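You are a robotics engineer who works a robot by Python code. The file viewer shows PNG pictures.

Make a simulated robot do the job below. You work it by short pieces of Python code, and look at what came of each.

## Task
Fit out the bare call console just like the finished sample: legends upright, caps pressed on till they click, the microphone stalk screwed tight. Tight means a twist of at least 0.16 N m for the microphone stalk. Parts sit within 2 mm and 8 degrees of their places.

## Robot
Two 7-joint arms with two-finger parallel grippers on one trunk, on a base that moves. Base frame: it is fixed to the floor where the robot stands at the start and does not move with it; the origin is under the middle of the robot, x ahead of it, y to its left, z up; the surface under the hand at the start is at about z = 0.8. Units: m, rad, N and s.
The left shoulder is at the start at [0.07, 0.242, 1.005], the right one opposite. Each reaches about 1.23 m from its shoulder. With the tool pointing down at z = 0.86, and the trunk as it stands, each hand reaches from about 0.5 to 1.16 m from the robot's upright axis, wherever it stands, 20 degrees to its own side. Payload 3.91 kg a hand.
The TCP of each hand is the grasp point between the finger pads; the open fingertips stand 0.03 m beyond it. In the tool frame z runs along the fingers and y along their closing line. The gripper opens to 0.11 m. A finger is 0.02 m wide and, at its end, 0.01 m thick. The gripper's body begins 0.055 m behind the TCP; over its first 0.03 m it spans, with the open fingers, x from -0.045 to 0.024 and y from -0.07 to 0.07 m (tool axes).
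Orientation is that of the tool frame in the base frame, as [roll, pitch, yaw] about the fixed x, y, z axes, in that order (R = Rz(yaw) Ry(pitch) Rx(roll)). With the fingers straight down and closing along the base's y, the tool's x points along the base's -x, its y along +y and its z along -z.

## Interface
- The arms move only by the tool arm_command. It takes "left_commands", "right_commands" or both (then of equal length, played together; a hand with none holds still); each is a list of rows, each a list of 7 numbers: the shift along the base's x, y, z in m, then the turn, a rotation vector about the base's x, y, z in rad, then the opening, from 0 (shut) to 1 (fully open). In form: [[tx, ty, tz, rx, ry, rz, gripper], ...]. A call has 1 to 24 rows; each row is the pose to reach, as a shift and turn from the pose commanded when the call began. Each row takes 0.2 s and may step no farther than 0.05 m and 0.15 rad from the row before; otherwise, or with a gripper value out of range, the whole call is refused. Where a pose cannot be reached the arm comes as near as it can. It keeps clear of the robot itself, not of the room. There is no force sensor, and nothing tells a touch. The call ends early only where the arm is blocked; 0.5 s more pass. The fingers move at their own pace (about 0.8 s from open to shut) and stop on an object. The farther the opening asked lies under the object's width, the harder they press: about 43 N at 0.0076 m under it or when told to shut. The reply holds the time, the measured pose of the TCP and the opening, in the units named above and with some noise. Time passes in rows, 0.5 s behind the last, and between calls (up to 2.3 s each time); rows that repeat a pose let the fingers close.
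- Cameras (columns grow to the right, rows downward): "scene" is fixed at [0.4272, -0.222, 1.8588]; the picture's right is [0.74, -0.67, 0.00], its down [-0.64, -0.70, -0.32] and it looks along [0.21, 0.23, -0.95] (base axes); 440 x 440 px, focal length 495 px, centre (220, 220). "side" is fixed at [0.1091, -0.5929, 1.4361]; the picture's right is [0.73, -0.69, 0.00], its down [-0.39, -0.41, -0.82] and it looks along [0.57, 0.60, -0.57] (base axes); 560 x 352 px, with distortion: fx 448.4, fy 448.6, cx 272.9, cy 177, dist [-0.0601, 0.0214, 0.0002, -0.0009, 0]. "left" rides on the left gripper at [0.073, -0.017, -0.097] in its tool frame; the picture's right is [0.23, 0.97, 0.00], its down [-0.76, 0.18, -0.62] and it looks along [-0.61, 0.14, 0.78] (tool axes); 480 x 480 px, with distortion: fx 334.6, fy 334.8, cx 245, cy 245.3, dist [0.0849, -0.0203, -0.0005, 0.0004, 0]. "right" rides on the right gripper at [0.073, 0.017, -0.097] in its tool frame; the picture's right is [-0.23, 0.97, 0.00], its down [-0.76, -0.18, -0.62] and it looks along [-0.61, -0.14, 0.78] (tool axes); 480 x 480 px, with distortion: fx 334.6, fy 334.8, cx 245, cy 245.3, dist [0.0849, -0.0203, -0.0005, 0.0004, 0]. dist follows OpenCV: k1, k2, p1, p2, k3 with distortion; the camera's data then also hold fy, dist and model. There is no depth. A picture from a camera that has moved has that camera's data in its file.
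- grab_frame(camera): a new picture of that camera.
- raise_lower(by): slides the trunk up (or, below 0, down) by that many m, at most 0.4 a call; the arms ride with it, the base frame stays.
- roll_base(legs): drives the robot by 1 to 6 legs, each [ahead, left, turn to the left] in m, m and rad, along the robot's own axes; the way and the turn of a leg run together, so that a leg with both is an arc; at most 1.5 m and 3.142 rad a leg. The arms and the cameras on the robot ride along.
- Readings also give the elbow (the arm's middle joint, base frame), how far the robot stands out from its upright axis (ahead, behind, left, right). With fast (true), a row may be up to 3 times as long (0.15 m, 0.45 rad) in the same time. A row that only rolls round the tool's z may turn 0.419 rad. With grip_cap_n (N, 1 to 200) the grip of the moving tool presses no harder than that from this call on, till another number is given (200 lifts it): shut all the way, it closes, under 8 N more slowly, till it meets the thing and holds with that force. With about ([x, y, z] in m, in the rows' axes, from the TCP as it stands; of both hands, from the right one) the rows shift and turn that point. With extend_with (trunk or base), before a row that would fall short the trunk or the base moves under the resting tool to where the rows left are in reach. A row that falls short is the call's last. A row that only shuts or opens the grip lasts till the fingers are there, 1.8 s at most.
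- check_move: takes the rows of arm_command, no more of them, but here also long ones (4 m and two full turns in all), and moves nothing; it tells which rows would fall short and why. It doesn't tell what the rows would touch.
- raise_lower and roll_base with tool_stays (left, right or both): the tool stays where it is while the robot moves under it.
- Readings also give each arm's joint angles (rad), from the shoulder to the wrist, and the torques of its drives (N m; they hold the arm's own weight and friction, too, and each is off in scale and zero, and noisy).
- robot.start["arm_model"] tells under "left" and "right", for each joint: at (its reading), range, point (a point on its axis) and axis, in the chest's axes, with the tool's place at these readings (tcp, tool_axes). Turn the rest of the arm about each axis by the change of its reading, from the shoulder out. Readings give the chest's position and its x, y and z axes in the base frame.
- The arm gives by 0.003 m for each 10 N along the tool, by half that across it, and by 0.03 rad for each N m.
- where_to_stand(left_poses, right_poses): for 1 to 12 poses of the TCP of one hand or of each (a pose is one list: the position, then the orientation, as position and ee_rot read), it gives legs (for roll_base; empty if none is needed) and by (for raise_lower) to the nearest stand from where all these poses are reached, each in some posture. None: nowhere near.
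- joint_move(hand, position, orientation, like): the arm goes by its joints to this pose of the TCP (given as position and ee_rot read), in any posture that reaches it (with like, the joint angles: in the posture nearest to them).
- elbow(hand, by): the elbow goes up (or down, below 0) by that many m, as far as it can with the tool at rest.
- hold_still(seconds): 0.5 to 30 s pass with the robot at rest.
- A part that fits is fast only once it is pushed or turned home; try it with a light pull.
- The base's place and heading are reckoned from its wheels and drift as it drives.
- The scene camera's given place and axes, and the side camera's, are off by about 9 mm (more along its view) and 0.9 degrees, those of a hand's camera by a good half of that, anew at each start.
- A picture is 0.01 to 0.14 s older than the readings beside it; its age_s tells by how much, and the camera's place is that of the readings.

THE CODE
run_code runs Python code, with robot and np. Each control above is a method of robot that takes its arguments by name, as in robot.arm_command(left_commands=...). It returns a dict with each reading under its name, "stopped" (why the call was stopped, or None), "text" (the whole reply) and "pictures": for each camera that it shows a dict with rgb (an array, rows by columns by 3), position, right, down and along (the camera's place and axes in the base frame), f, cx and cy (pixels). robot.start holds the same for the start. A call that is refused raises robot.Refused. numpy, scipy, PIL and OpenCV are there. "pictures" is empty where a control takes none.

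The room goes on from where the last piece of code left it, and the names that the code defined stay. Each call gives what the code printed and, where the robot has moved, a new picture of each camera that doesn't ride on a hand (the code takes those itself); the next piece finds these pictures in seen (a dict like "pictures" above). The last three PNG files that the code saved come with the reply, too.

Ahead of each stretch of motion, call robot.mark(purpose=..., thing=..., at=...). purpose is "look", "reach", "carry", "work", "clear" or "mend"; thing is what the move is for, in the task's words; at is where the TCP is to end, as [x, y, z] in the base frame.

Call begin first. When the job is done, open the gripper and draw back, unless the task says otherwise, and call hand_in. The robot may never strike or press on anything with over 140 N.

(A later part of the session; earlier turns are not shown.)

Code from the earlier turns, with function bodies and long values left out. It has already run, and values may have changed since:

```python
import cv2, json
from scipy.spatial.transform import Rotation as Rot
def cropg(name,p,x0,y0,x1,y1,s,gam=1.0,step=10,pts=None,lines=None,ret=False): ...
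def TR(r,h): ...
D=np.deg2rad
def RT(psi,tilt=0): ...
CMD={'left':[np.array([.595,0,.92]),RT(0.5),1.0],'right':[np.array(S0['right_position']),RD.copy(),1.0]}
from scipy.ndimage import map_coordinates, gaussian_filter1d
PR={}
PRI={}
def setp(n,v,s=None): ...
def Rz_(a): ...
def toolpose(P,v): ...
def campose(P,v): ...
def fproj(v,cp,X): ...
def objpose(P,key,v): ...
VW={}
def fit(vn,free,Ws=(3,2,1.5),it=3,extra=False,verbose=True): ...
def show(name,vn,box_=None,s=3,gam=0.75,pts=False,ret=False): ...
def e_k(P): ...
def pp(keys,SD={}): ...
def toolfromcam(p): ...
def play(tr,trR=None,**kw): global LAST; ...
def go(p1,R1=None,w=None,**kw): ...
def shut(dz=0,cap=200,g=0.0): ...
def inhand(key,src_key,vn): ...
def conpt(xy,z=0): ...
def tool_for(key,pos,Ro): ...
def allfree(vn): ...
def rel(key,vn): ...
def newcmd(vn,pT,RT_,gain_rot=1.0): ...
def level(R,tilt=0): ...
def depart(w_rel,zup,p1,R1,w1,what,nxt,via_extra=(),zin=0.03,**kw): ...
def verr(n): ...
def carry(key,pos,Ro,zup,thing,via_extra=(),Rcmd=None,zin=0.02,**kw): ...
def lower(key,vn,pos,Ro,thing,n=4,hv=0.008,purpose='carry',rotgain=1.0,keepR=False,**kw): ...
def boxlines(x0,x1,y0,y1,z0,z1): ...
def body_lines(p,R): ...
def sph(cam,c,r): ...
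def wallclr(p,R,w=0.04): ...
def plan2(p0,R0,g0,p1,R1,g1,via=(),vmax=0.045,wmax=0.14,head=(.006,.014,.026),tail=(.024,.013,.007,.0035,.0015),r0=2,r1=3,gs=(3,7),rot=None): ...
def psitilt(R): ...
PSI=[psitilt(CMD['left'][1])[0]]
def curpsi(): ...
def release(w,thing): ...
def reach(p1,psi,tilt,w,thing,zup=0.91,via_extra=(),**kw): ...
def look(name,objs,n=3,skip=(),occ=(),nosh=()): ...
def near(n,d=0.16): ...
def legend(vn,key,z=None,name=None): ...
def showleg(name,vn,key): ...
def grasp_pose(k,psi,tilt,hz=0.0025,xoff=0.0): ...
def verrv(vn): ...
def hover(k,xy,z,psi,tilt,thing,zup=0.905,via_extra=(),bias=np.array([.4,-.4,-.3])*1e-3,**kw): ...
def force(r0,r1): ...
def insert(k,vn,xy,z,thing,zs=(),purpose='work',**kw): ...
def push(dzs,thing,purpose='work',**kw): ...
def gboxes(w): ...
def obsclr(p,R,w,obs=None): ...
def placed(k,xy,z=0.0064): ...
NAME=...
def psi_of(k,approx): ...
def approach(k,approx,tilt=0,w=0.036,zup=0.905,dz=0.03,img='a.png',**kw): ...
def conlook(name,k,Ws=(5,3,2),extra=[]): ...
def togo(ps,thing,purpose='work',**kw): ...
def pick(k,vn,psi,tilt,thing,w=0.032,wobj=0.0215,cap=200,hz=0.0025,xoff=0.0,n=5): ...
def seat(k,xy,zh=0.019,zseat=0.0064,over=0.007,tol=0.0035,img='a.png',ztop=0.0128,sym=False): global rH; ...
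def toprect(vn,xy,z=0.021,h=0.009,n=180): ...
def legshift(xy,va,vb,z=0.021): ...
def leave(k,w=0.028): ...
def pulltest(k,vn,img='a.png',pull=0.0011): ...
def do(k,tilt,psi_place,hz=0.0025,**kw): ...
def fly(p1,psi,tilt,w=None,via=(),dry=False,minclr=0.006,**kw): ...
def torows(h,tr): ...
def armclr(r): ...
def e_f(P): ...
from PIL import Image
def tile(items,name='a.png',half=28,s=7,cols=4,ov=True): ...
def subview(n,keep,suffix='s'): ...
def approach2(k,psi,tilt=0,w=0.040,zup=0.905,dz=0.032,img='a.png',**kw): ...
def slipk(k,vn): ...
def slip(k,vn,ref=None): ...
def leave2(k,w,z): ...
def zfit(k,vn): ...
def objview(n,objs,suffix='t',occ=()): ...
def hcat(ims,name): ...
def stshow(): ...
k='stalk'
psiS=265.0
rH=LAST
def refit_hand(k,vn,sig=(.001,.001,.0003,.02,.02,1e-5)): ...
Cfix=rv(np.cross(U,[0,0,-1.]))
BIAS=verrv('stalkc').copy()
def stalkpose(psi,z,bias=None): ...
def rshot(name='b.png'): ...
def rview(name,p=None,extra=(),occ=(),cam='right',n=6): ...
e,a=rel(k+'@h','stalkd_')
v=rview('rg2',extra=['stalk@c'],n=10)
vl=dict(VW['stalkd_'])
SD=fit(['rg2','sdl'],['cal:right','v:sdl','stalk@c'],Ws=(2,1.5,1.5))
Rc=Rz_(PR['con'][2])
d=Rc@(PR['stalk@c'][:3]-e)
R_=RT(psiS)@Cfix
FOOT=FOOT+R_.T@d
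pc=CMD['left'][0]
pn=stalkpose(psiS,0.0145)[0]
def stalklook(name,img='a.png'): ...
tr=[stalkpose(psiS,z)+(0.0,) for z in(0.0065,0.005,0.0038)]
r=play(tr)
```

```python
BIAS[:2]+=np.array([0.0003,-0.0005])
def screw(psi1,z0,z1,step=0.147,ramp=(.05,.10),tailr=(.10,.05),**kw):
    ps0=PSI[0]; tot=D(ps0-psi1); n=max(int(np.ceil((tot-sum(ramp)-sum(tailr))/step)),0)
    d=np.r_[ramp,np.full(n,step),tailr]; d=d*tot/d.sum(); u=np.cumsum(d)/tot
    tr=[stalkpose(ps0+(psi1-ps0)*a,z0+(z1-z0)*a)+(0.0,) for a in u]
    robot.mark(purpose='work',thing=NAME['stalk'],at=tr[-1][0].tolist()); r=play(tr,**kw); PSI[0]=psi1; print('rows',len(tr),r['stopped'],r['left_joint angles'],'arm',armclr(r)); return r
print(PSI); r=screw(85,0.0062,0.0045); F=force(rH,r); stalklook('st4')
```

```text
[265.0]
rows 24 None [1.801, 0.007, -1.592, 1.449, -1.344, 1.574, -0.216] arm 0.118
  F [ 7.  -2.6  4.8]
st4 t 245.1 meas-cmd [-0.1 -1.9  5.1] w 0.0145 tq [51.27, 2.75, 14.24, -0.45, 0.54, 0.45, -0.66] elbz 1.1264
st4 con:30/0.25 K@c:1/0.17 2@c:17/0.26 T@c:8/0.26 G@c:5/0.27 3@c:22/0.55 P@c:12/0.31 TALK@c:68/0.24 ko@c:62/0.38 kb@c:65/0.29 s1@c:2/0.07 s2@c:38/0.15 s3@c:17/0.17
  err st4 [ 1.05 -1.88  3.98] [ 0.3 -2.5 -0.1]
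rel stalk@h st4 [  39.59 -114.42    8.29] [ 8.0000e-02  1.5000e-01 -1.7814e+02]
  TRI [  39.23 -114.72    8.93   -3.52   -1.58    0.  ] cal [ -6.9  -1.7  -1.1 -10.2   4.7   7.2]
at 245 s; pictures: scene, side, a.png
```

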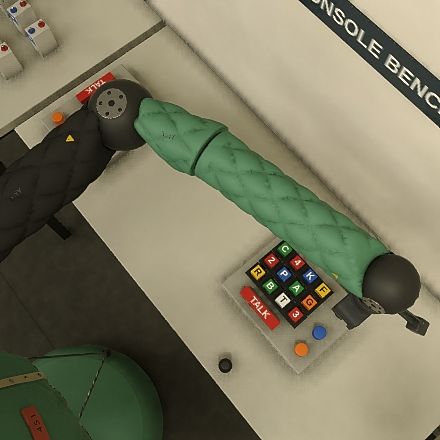

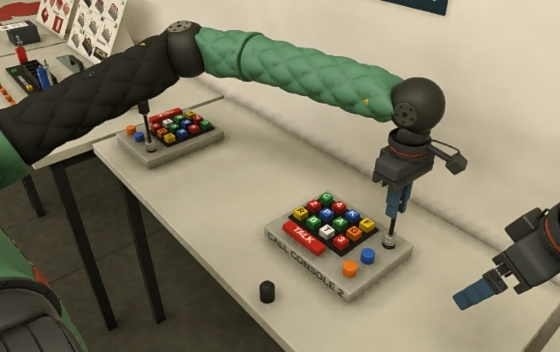

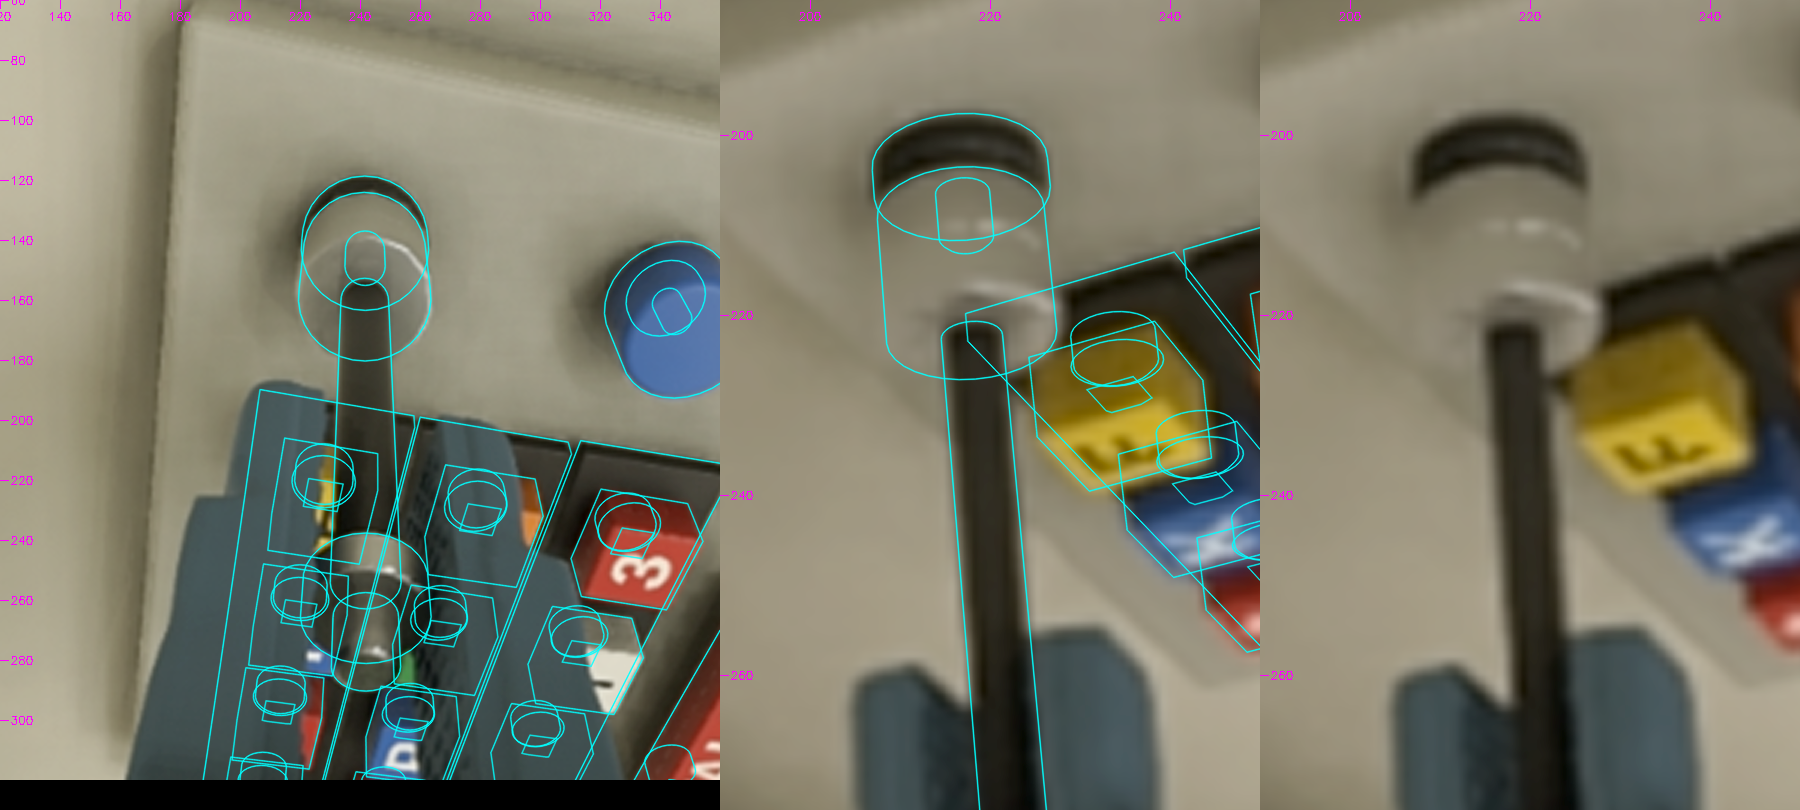

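```python
def ecc(a,b,box):
    x0,y0,x1,y1=box; A=cv2.GaussianBlur(a.mean(2).astype(np.float32),(0,0),.6); B=cv2.GaussianBlur(b.mean(2).astype(np.float32),(0,0),.6)
    from scipy.optimize import least_squares
    yy,xx=np.mgrid[y0:y1,x0:x1]; T=A[y0:y1,x0:x1]
    f=lambda q:(map_coordinates(B,[yy+q[1],xx+q[0]],order=3)*q[2]+q[3]-T).ravel()
    return least_squares(f,[0,0,1,0],x_scale=[1,1,.1,10],diff_step=None,jac='3-point').x[:2]
def drop(a,b):
    a=VW[a]['rgb'].astype(float) if isinstance(a,str) else a; b=VW[b]['rgb'].astype(float) if isinstance(b,str) else b
    ref=ecc(a,b,(206,193,228,200)); ref2=ecc(a,b,(230,215,262,240)); far=ecc(a,b,(295,165,340,245)); rod=ecc(a,b,(213,219,223,227)); nut=ecc(a,b,(210,202,224,209))
    print('  boss',ref.round(2),'F',ref2.round(2),'far',far.round(2),'rod',(rod-ref2).round(2),'nut',(nut-ref2).round(2))
v=VW['st3r']; print('px per mm z',fproj(v,campose(PR,v),np.array([conpt(PR['mic'],0.029),conpt(PR['mic'],0.030)])))
drop('st2r','st3r'); drop('st3r','st4r'); print(LAST['left_elbow'])
print([ (n,VW[n]['r']['left_position'] if 'left_position' in VW[n]['r'] else list(VW[n]['r'].keys())) for n in['st2']])
for n in['st2','st3','st4']: print(n,VW[n]['tp'],toolpose(PR,VW[n])[0])
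```

```text
px per mm z [[218.24365562 222.06418778]
 [218.30077766 222.73418932]]
  boss [-0.32 -0.04] F [-0.24 -0.07] far [-0.23 -0.02] rod [ 0.01 -0.02] nut [-0.02 -0.01]
  boss [0.37 0.15] F [0.3  0.14] far [0.26 0.1 ] rod [-0.02 -0.41] nut [ 0.1  -0.35]
[0.5955, 0.2077, 1.1264]
[('st2', [0.7056, -0.2876, 0.9425])]
st2 [ 0.70557576 -0.28727161  0.94224175] [ 0.70549499 -0.28732636  0.94244793]
st3 [ 0.705565   -0.28732389  0.94224227] [ 0.70551714 -0.28737416  0.94244028]
st4 [ 0.70455914 -0.28877829  0.94287279] [ 0.70570212 -0.28878853  0.94179892]
at 245 s; pictures: none, as the robot has not moved
```

```python
FOOT=FOOT+np.array([0.0004,0,0]); BIAS[:2]=[0.0005,-0.0009]
print(robot.check_move(left_commands=[[0,0,0,0,0,-D(78),0],[0,0,0,0,0,-D(155),0]])['text'])
r=screw(-70,0.0062,0.0058,grip_cap_n=28); F=force(rH,r); stalklook('st5'); drop('st4r','st5r'); print(r['left_elbow'])
```

```text
every row is in reach
rows 21 None [1.703, 0.003, -1.477, 1.454, -1.464, 1.676, -2.902] arm 0.091
  F [5.1 5.  2.4]
st5 t 249.6 meas-cmd [0.3 1.3 3.2] w 0.0148 tq [53.46, -1.16, 15.7, -1.0, 0.23, -1.22, -0.88] elbz 1.0764
st5 con:28/0.17 K@c:18/0.25 G@c:45/0.84 F@c:92/0.43 ko@c:33/0.25 kb@c:73/0.12 s1@c:32/0.17 s2@c:2/0.13 s3@c:37/0.14
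  err st5 [-0.24  0.07  2.13] [-2.  -1.2 -3.1]
rel stalk@h st5 [  38.5  -113.62    7.74] [-3.000e-02 -1.000e-02  2.669e+01]
  TRI [  38.7  -113.55    7.94    1.38    2.99   -0.  ] cal [ -5.4  -3.2   0.4 -13.9   2.6   4.2]
  boss [-0.25 -0.23] F [-0.16 -0.21] far [-0.11 -0.17] rod [-0.07 -0.37] nut [ 0.1  -0.43]
[0.603, 0.2067, 1.0764]
at 250 s; pictures: scene, side, a.png
```

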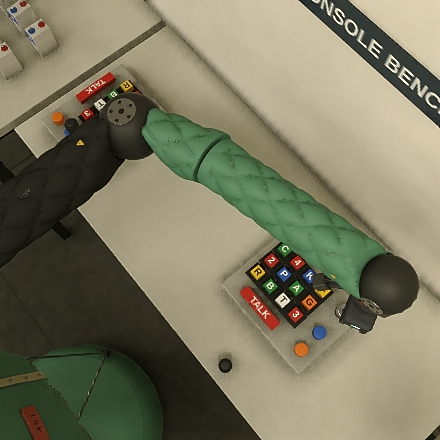

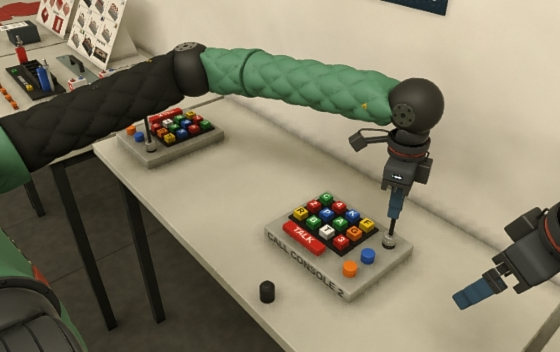

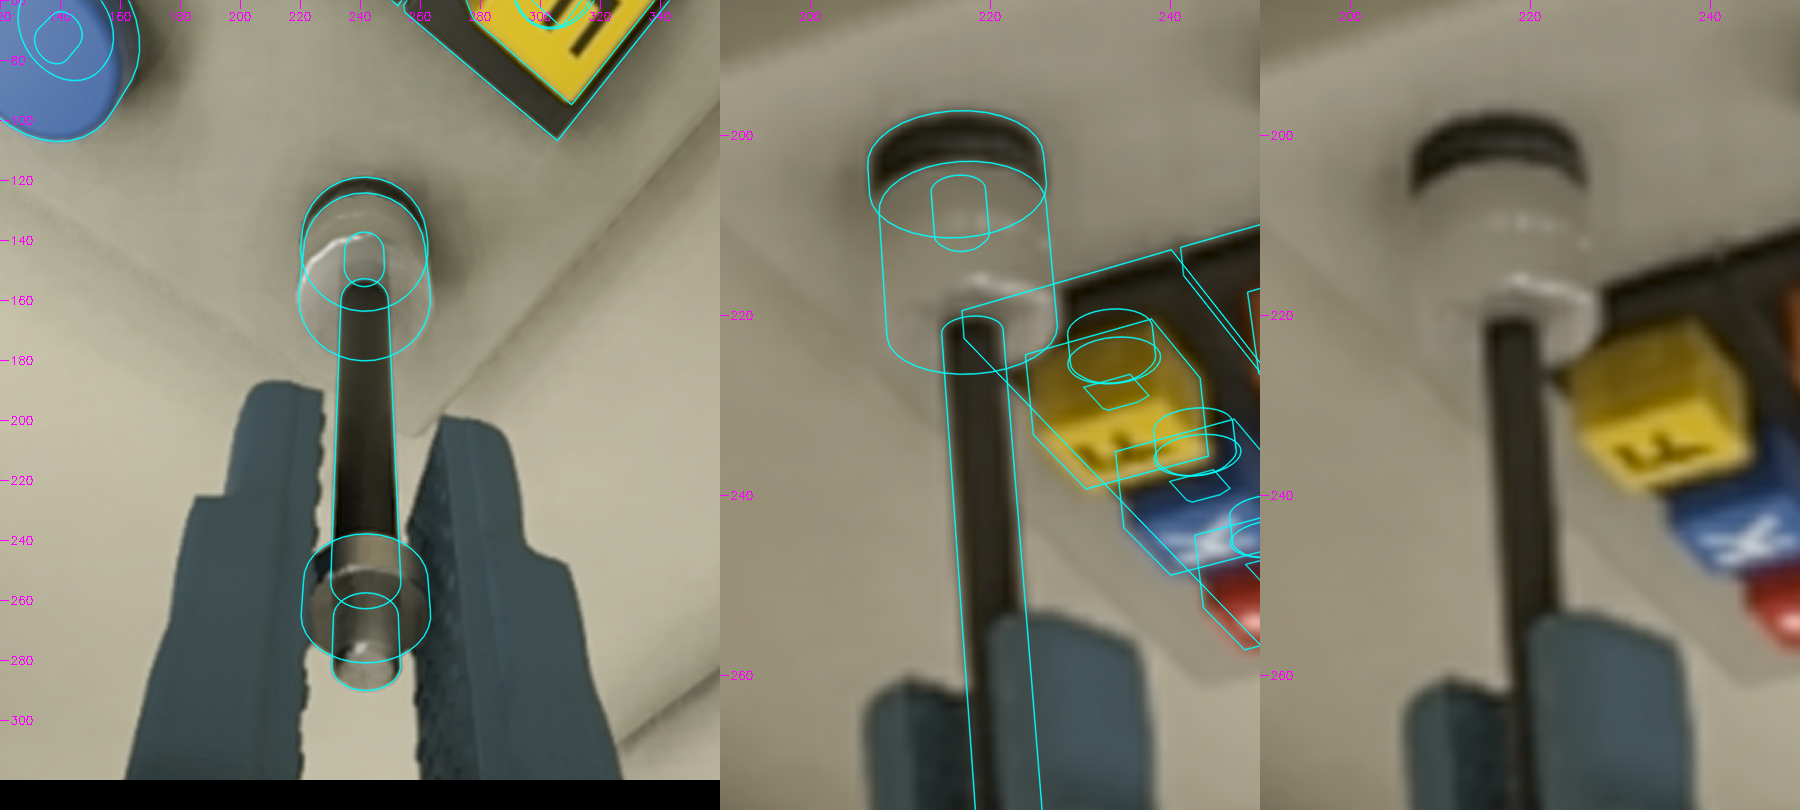

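```python
FOOT=np.array([0,0,0.1042]); Cfix=np.eye(3); BIAS[:]=[0.0004,-0.0005,0]
def rewind(psi1,z,w=0.032,cap=18,step=0.40):
    p0,R0,g0=CMD['left']; ps0=PSI[0]; tot=D(psi1-ps0); ramp=(.12,.26); tl=(.26,.12,.04); n=max(int(np.ceil((tot-sum(ramp)-sum(tl))/step)),0)
    d=np.r_[ramp,np.full(n,step),tl]; u=np.cumsum(d)/d.sum()
    tr=[(p0,R0,w/0.11)]+[stalkpose(ps0+(psi1-ps0)*a,z)+((w if i<len(u)-1 else 0.026)/0.11,) for i,a in enumerate(u)]
    tr.append(tr[-1][:2]+(0.0,))
    robot.mark(purpose='reach',thing=NAME['stalk'],at=tr[-1][0].tolist()); r=play(tr,fast=True,grip_cap_n=cap); PSI[0]=psi1
    print('rows',len(tr),r['stopped'],r['left_joint angles'],r['left_grip_width'],r['left_joint torques'][-1]); return r
r=rewind(265,0.0075); stalklook('st6'); drop('st5r','st6r')
```

```text
rows 20 None [2.025, -0.03, -1.869, 1.452, -1.077, 1.339, 2.838] 0.0151 -0.79
st6 t 254.7 meas-cmd [ 0.5 -0.1 -1.2] w 0.0151 tq [55.19, 5.96, 15.6, -7.76, 0.21, -1.01, -0.79] elbz 1.2303
st6 con:29/0.25 G@c:57/0.23 3@c:29/1.56 F@c:77/0.43 ko@c:48/0.46 kb@c:69/0.17 s1@c:59/0.34 s2@c:47/0.11 s3@c:52/0.20
  err st6 [ 0.32 -0.3  -1.08] [-2.2 -2.  -3.6]
rel stalk@h st6 [  38.06 -114.06    5.84] [-0.    0.41  1.66]
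  TRI [  38.9  -113.39    7.94    3.19    0.9    -0.  ] cal [ -5.6  -3.    0.4 -13.    2.8   4.8]
  boss [0.08 0.13] F [0.11 0.15] far [0.08 0.1 ] rod [0.01 0.08] nut [-0.23  0.  ]
at 255 s; pictures: scene, side, a.png
```

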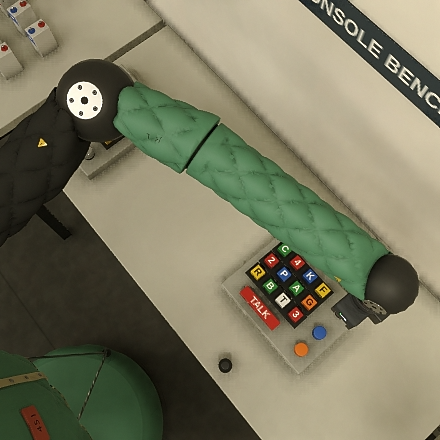

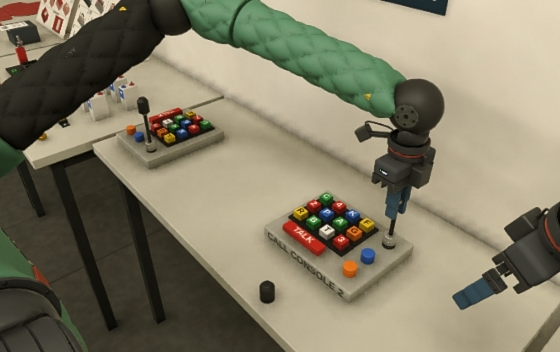

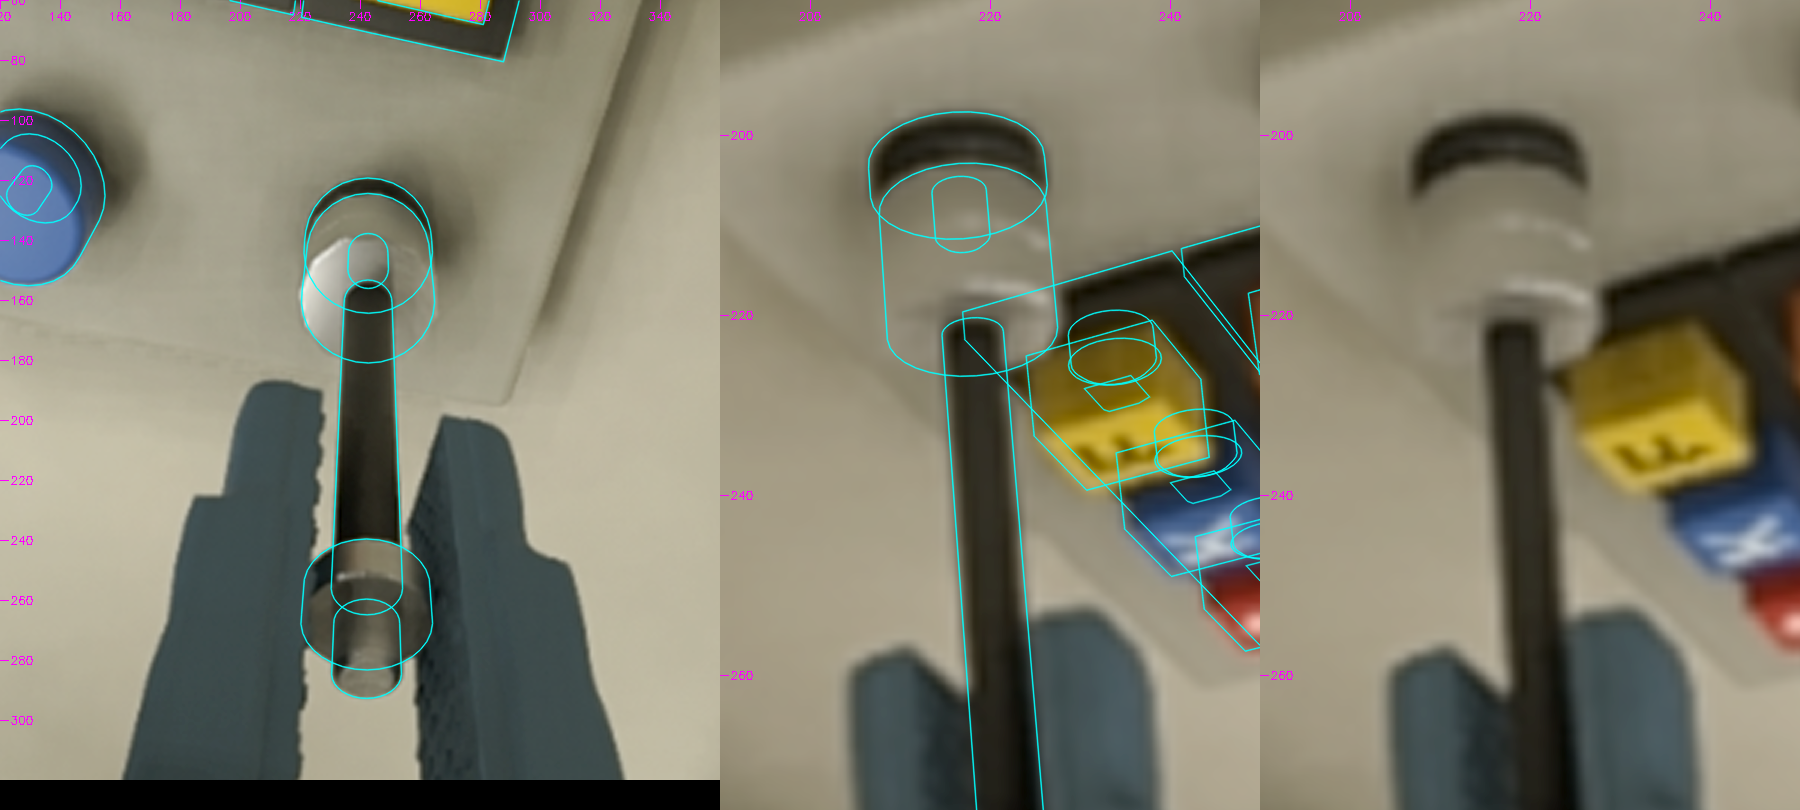

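```python
r=screw(-70,0.0072,0.0058,step=0.275,ramp=(.08,.18),tailr=(.18,.08),fast=True); stalklook('st7'); drop('st6r','st7r'); print(r['left_elbow'])
```

```text
rows 24 None [1.696, 0.003, -1.475, 1.454, -1.461, 1.676, -2.908] arm 0.089
st7 t 259.9 meas-cmd [ 1.  -0.  -0.5] w 0.0151 tq [57.43, -0.74, 19.32, 0.16, 0.79, -0.48, -0.73] elbz 1.0775
st7 con:25/0.26 K@c:16/0.17 G@c:46/0.88 F@c:94/0.46 ko@c:35/0.31 kb@c:81/0.18 s1@c:32/0.17 s2@c:2/0.08 s3@c:38/0.16
  err st7 [ 0.11 -0.15 -0.43] [-0.5  2.2 -8.3]
rel stalk@h st7 [  37.5  -114.21    4.8 ] [ 0.14  0.66 26.39]
  TRI [ 3.8660e+01 -1.1351e+02  6.7400e+00 -7.0000e-02  3.3800e+00 -0.0000e+00] cal [ -5.8  -3.2   0.3 -13.2   2.8   5.2]
  boss [0.14 0.1 ] F [0.12 0.06] far [0.1 0.1] rod [-0.03 -0.82] nut [ 0.18 -0.81]
[0.605, 0.2087, 1.0775]
at 260 s; pictures: scene, side, a.png
```

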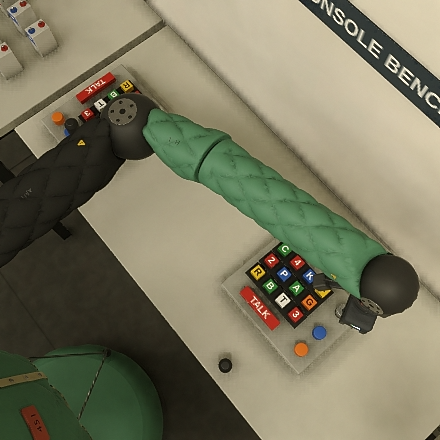

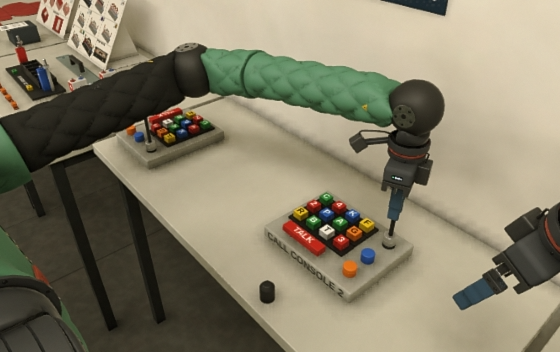

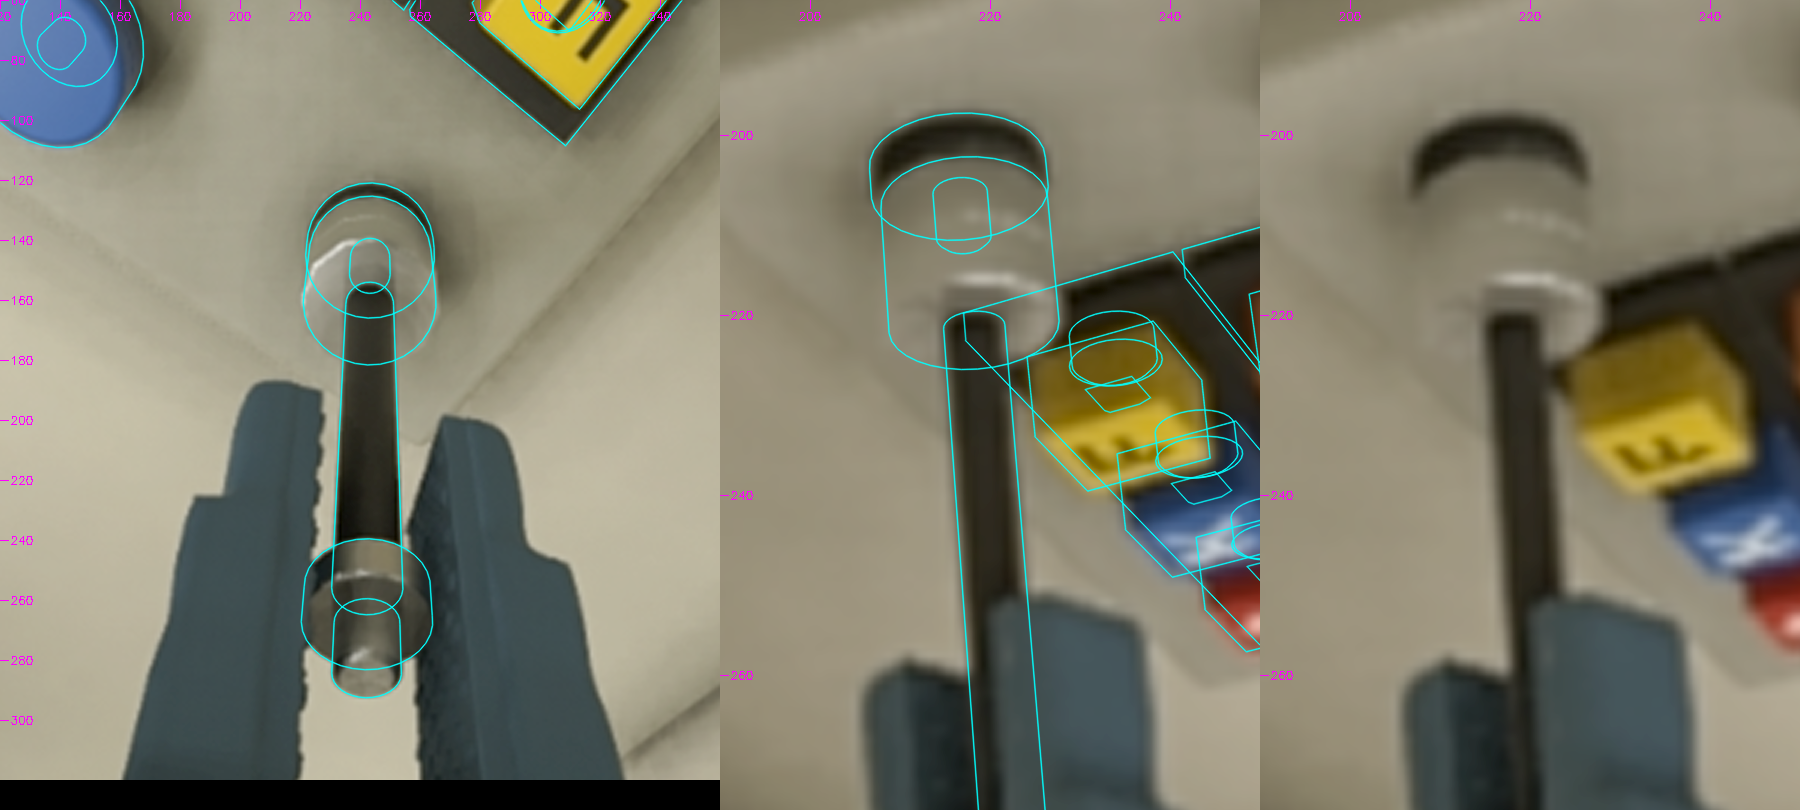

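```python
r=rewind(265,0.0066); rH=r
r=screw(55,0.0063,0.0054,step=0.275,ramp=(.08,.18),tailr=(.18,.08),fast=True); stalklook('st8'); drop('st7r','st8r')
```

```text
rows 20 None [2.012, -0.026, -1.852, 1.452, -1.091, 1.351, 2.847] 0.0151 -0.74
rows 16 None [1.761, 0.007, -1.553, 1.452, -1.389, 1.602, -0.737] arm 0.106
st8 t 268.6 meas-cmd [0.3 1.  1. ] w 0.0151 tq [52.94, -0.13, 14.4, -2.4, 0.07, -0.94, -0.65] elbz 1.1087
st8 con:26/0.23 2@c:18/0.24 T@c:63/0.21 G@c:67/0.26 3@c:45/0.33 B@c:33/0.35 F@c:3/0.36 A@c:11/0.40 P@c:9/0.69 TALK@c:31/0.39 R@c:38/0.63 ko@c:38/0.31 kb@c:80/0.24 s1@c:26/0.10 s2@c:110/0.26 s3@c:61/0.40
  err st8 [ 1.15 -0.09  0.93] [-2.6  2.6 -6. ]
rel stalk@h st8 [  40.41 -114.34    5.75] [  0.33   0.48 151.53]
  TRI [  38.91 -114.74    6.36   -5.06    2.72    0.  ] cal [ -6.7  -1.8  -0.6 -11.1   4.7   5.7]
  boss [-0.22 -0.26] F [-0.21 -0.26] far [-0.18 -0.2 ] rod [-0.07 -0.55] nut [ 0.05 -0.56]
at 269 s; pictures: scene, side, a.png
```

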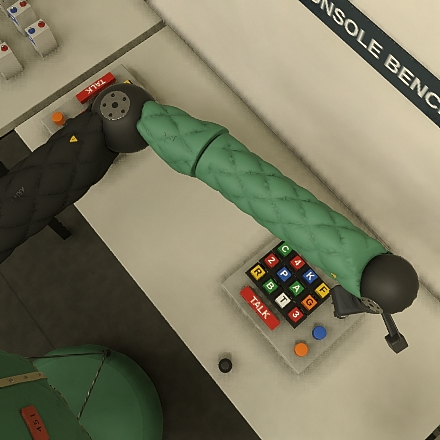

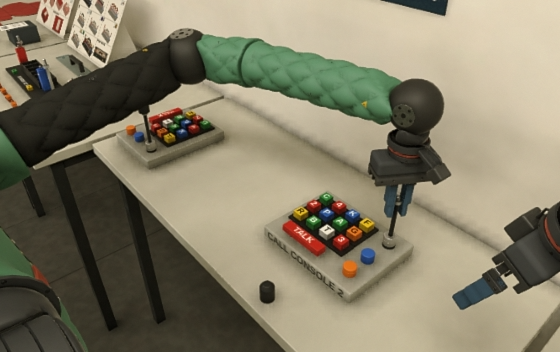

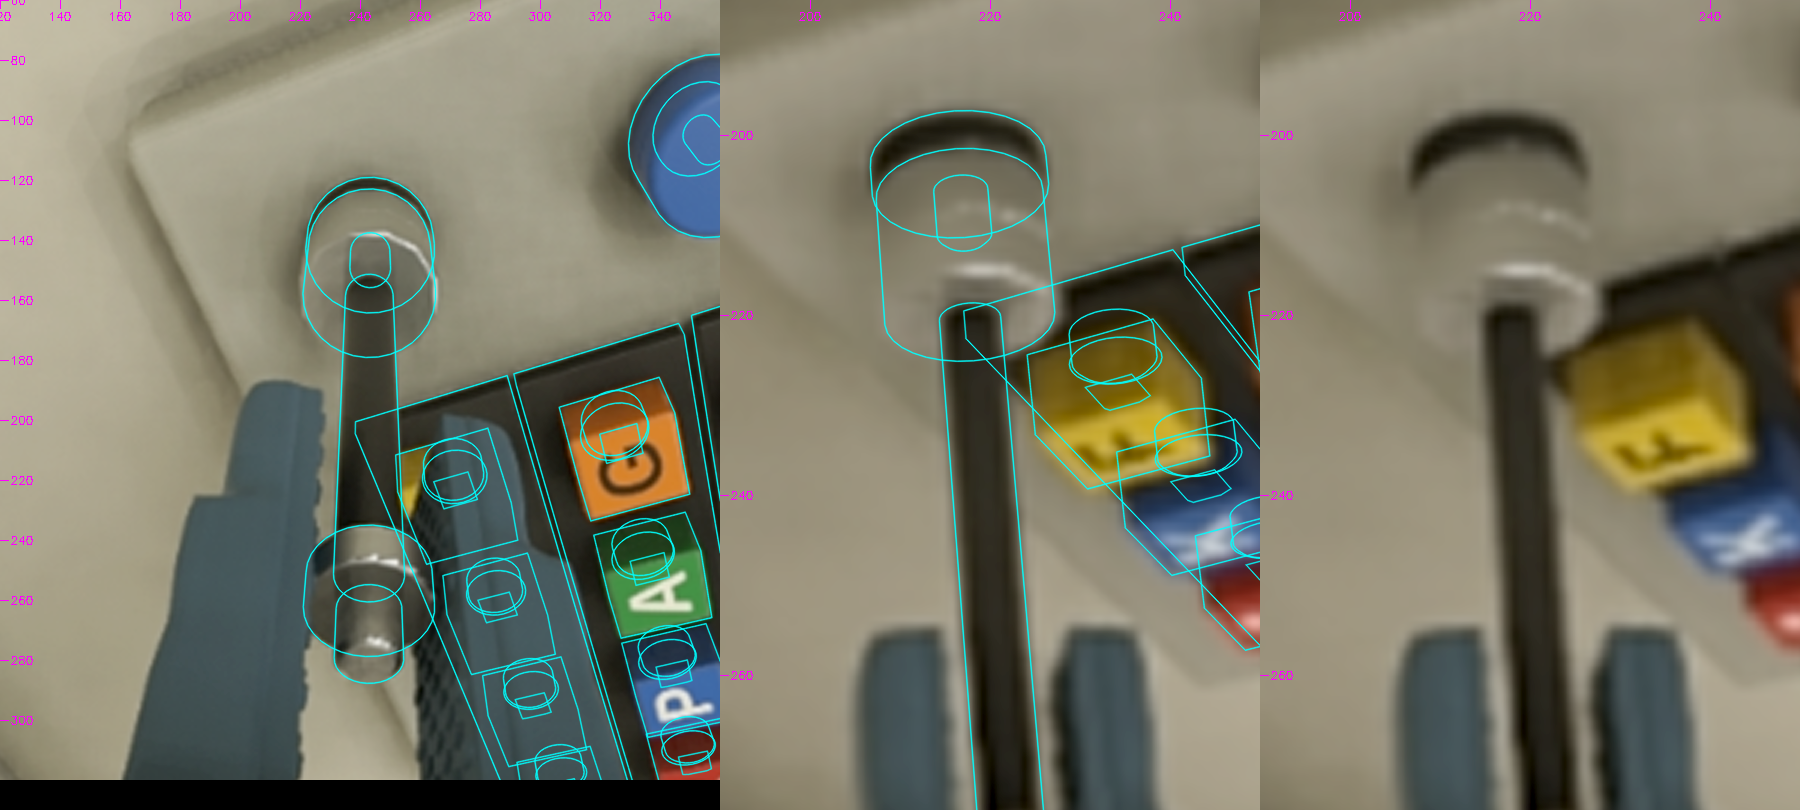

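```python
r=screw(-70,0.0054,0.0050,step=0.22,ramp=(.08,.16),tailr=(.16,.08),fast=True); stalklook('st9'); drop('st8r','st9r'); drop('st7r','st9r')
```

```text
rows 12 None [1.696, 0.003, -1.475, 1.454, -1.464, 1.674, -2.906] arm 0.089
st9 t 271.2 meas-cmd [ 1.1 -0.4  1.2] w 0.0151 tq [54.69, 2.63, 15.56, 0.21, 0.18, 0.11, -0.72] elbz 1.0777
st9 con:30/0.23 K@c:12/0.10 G@c:43/0.90 F@c:93/0.40 ko@c:25/0.17 kb@c:76/0.16 s1@c:32/0.15 s3@c:39/0.16
  err st9 [ 0.35 -0.77  0.84] [-0.7 -3.1 -4.4]
rel stalk@h st9 [  38.34 -114.81    5.26] [1.000e-02 3.800e-01 2.661e+01]
  TRI [  38.65 -113.56    5.51   -0.34    3.56    0.  ] cal [ -5.9  -3.2   0.3 -13.4   3.3   4.5]
  boss [0.09 0.16] F [0.13 0.17] far [0.08 0.13] rod [ 0.01 -0.23] nut [-0.31 -0.43]
  boss [-0.12 -0.11] F [-0.09 -0.09] far [-0.09 -0.07] rod [-0.06 -0.77] nut [-0.21 -0.85]
at 271 s; pictures: scene, side, a.png
```

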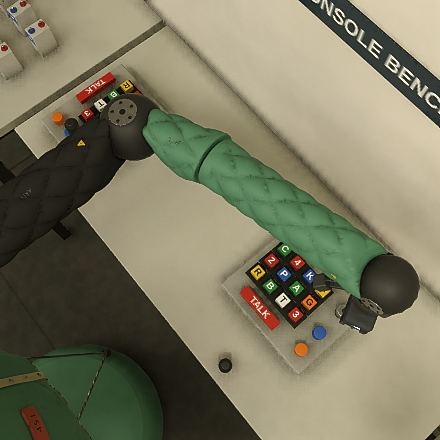

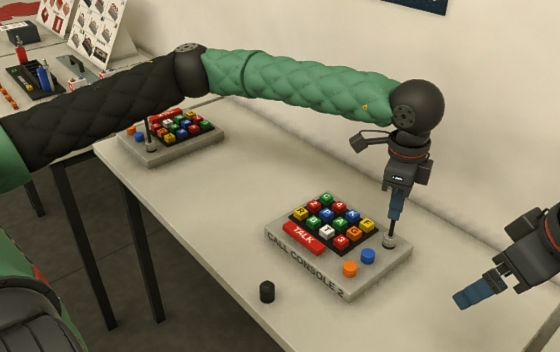

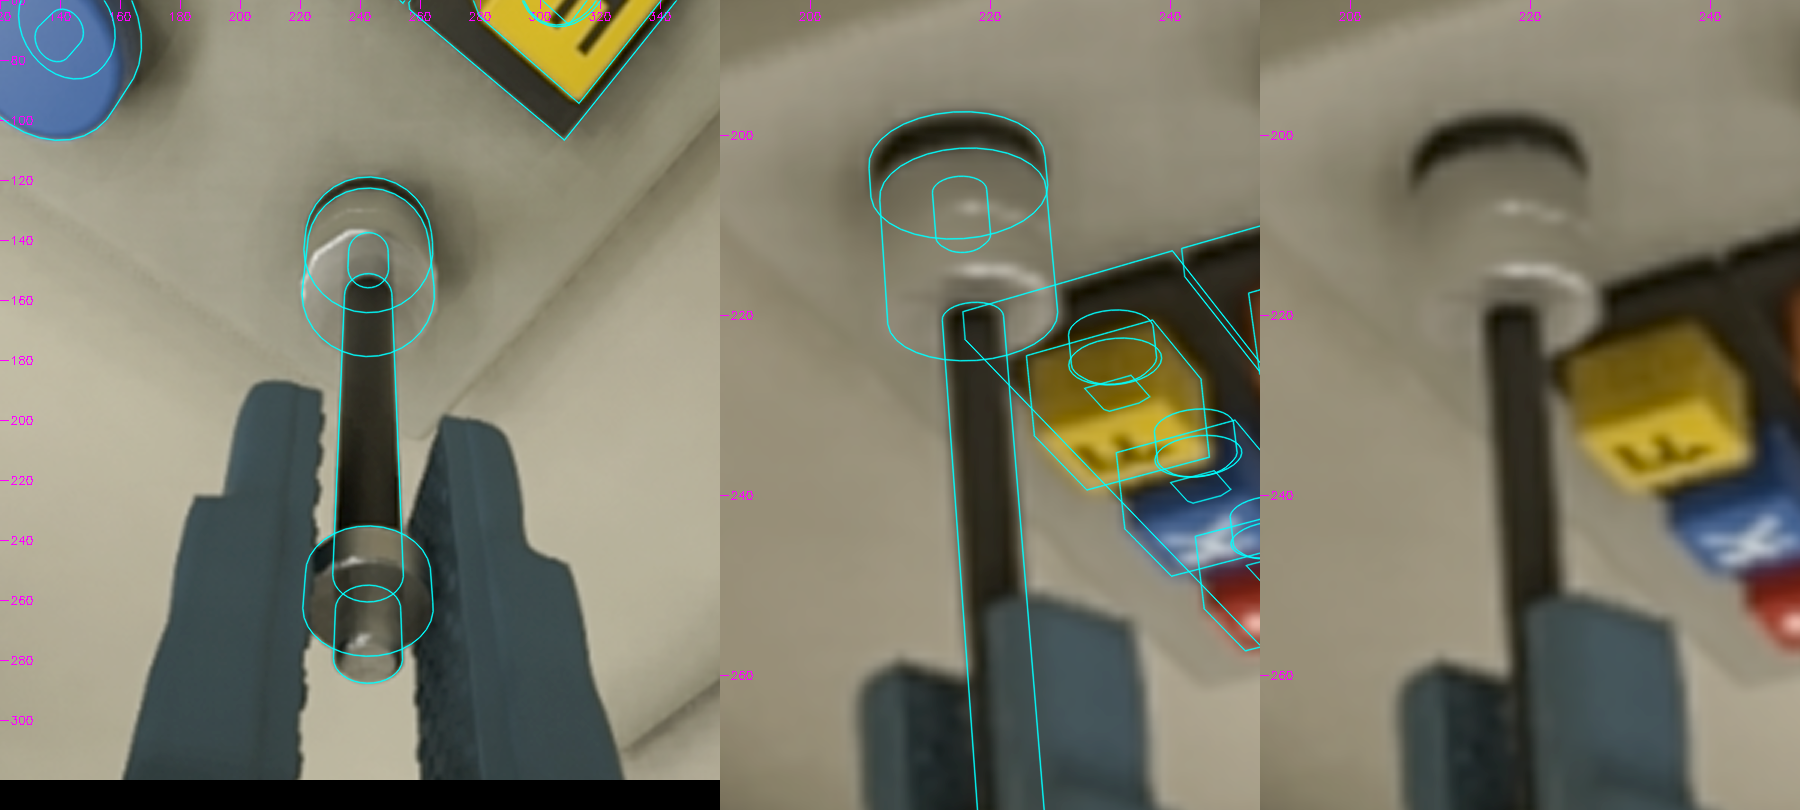

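```python
r=rewind(265,0.0052,cap=22); rH=r
def tq7(r): return r['left_joint torques'][-1]
def yawerr(r):
    p,R=TR(r,'left'); return Rot.from_matrix(R@CMD['left'][1].T).as_rotvec()[2]*1e3
print('base',[round(tq7(VW[n]['r']),2) for n in['stalkc','st2','st3','st4','st5','st6','st7','st8','st9']])
r=screw(175,0.0050,0.0047,step=0.2,ramp=(.08,.15),tailr=(.15,.08),fast=True); print(175,tq7(r),yawerr(r))
while tq7(r)>-0.92 and PSI[0]>60:
    r=screw(PSI[0]-35,0.0047,0.0047,step=0.147,ramp=(.08,),tailr=(.08,)); print(PSI[0],tq7(r),yawerr(r))
stalklook('st10'); drop('st9r','st10r')
```

```text
rows 20 None [2.002, -0.024, -1.845, 1.454, -1.105, 1.358, 2.852] 0.0147 -0.69
base [-0.75, -0.79, -0.71, -0.66, -0.88, -0.79, -0.73, -0.65, -0.72]
rows 10 None [1.874, 0.0, -1.689, 1.45, -1.262, 1.492, 1.333] arm 0.143
175 -0.77 -0.7419239185677575
rows 6 None [1.836, 0.003, -1.642, 1.454, -1.309, 1.532, 0.744] arm 0.13
140 -0.73 6.12809950500064
rows 6 None [1.808, 0.003, -1.609, 1.45, -1.337, 1.56, 0.134] arm 0.122
105 -0.7 0.9985311062922957
rows 6 None [1.775, 0.007, -1.571, 1.454, -1.374, 1.59, -0.463] arm 0.11
70 -0.67 6.8613788445981285
rows 6 None [1.749, 0.007, -1.538, 1.456, -1.405, 1.618, -1.075] arm 0.103
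35 -0.66 -1.273176800368695
st10 t 284.7 meas-cmd [-0.7 -0.8 -0.6] w 0.015 tq [55.08, 1.53, 16.42, -1.44, 0.35, -0.5, -0.66] elbz 1.1045
st10 con:22/0.21 C@c:45/0.23 K@c:24/0.12 2@c:33/0.21 T@c:73/0.15 G@c:72/0.28 3@c:56/0.17 B@c:45/0.39 F@c:34/0.20 A@c:41/0.58 P@c:36/1.00 4@c:36/2.92 R@c:17/0.40 ko@c:23/0.31 kb@c:87/0.18 s1@c:26/0.08 s2@c:94/0.36 s3@c:39/0.11
  err st10 [ 0.16 -0.83 -0.41] [1.8 0.8 0. ]
rel stalk@h st10 [  39.4  -114.95    3.71] [9.0000e-02 4.2000e-01 1.3187e+02]
  TRI [  38.58 -114.62    5.64   -5.17    5.44   -0.  ] cal [ -7.   -2.7  -0.1 -12.3   5.1   5.7]
  boss [0.3  0.05] F [0.13 0.03] far [0.11 0.04] rod [-0.02 -0.18] nut [ 0.29 -0.22]
at 285 s; pictures: scene, side, a.png
```

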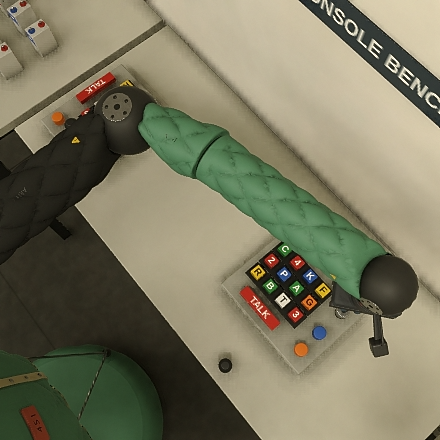

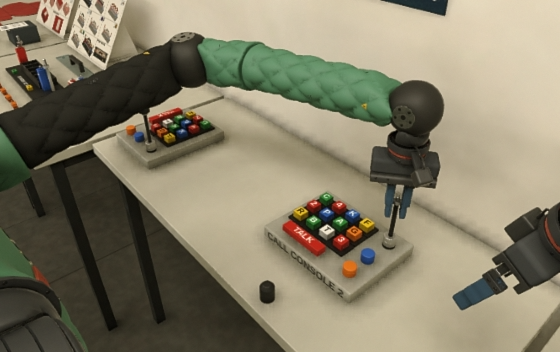

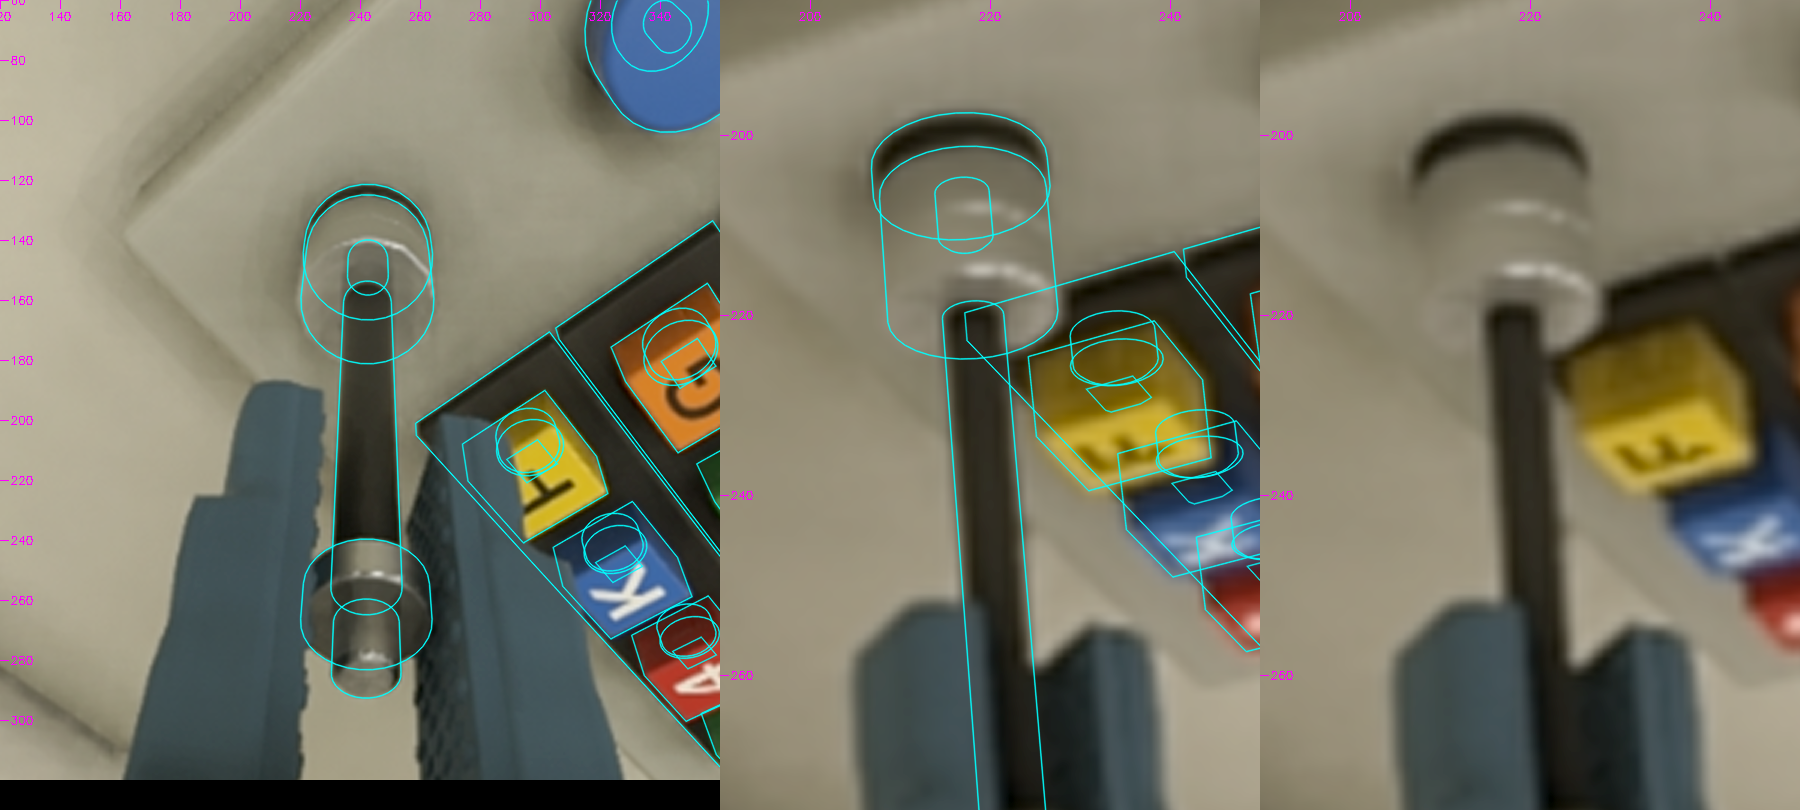

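```python
def nutrect(vn,zfoot=None,half=0.016,n=321):
    v=VW[vn+'l']; cp=campose(PR,v)
    # refit the stalk in this view alone, so the top's centre is right along the ray
    m=objview(vn+'l',['stalk@c'],'n'); setp('stalk@c',[.039,-.114,zfoot or 0.0052,0,0,0],[.002,.002,1e-6,.01,.01,1e-6]); fit([m],['stalk@c'],Ws=(3,2,1.5),verbose=False)
    po,Ro=objpose(PR,'stalk@c',v); c=po+Ro[:,2]*(PR['stalkd'][1]-0.0003)
    a=np.linspace(-half,half,n); X,Y=np.meshgrid(a,a); P=c+np.c_[-Y.ravel(),-X.ravel(),np.zeros(n*n)]@Rz_(PR['con'][2]).T
    q=fproj(v,cp,P).astype(np.float32); im=cv2.remap(v['f32'],q[:,0].reshape(n,n),q[:,1].reshape(n,n),cv2.INTER_CUBIC)
    g=cv2.GaussianBlur(im.mean(2),(0,0),1.0); th=np.arange(360)*np.pi/180; rr=np.arange(0.0100,0.0140,0.00005)
    pol=map_coordinates(g,[(half-rr[None]*np.cos(th)[:,None])/(2*half)*(n-1),(half-rr[None]*np.sin(th)[:,None])/(2*half)*(n-1)],order=1)
    return im,pol
ims=[];pols=[]
for n,z in[('st5',.0075),('st6',.0075),('st7',.0064),('st8',.0057),('st9',.0053),('st10',.005)]:
    im,pol=nutrect(n,z); ims.append(np.clip((im-60)*1.6,0,255).astype(np.uint8)); pols.append(pol)
top=np.hstack(ims); Image.fromarray(top).save('a.png')
pp_=np.vstack([cv2.resize(np.clip((p.T-p.mean(1)[None])*3+128,0,255),None,fx=5,fy=2,interpolation=cv2.INTER_CUBIC) for p in pols]).clip(0,255).astype(np.uint8); pp_[:,::150]=0; Image.fromarray(pp_).save('b.png')
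```

```text
at 285 s; pictures: a.png, b.png
```

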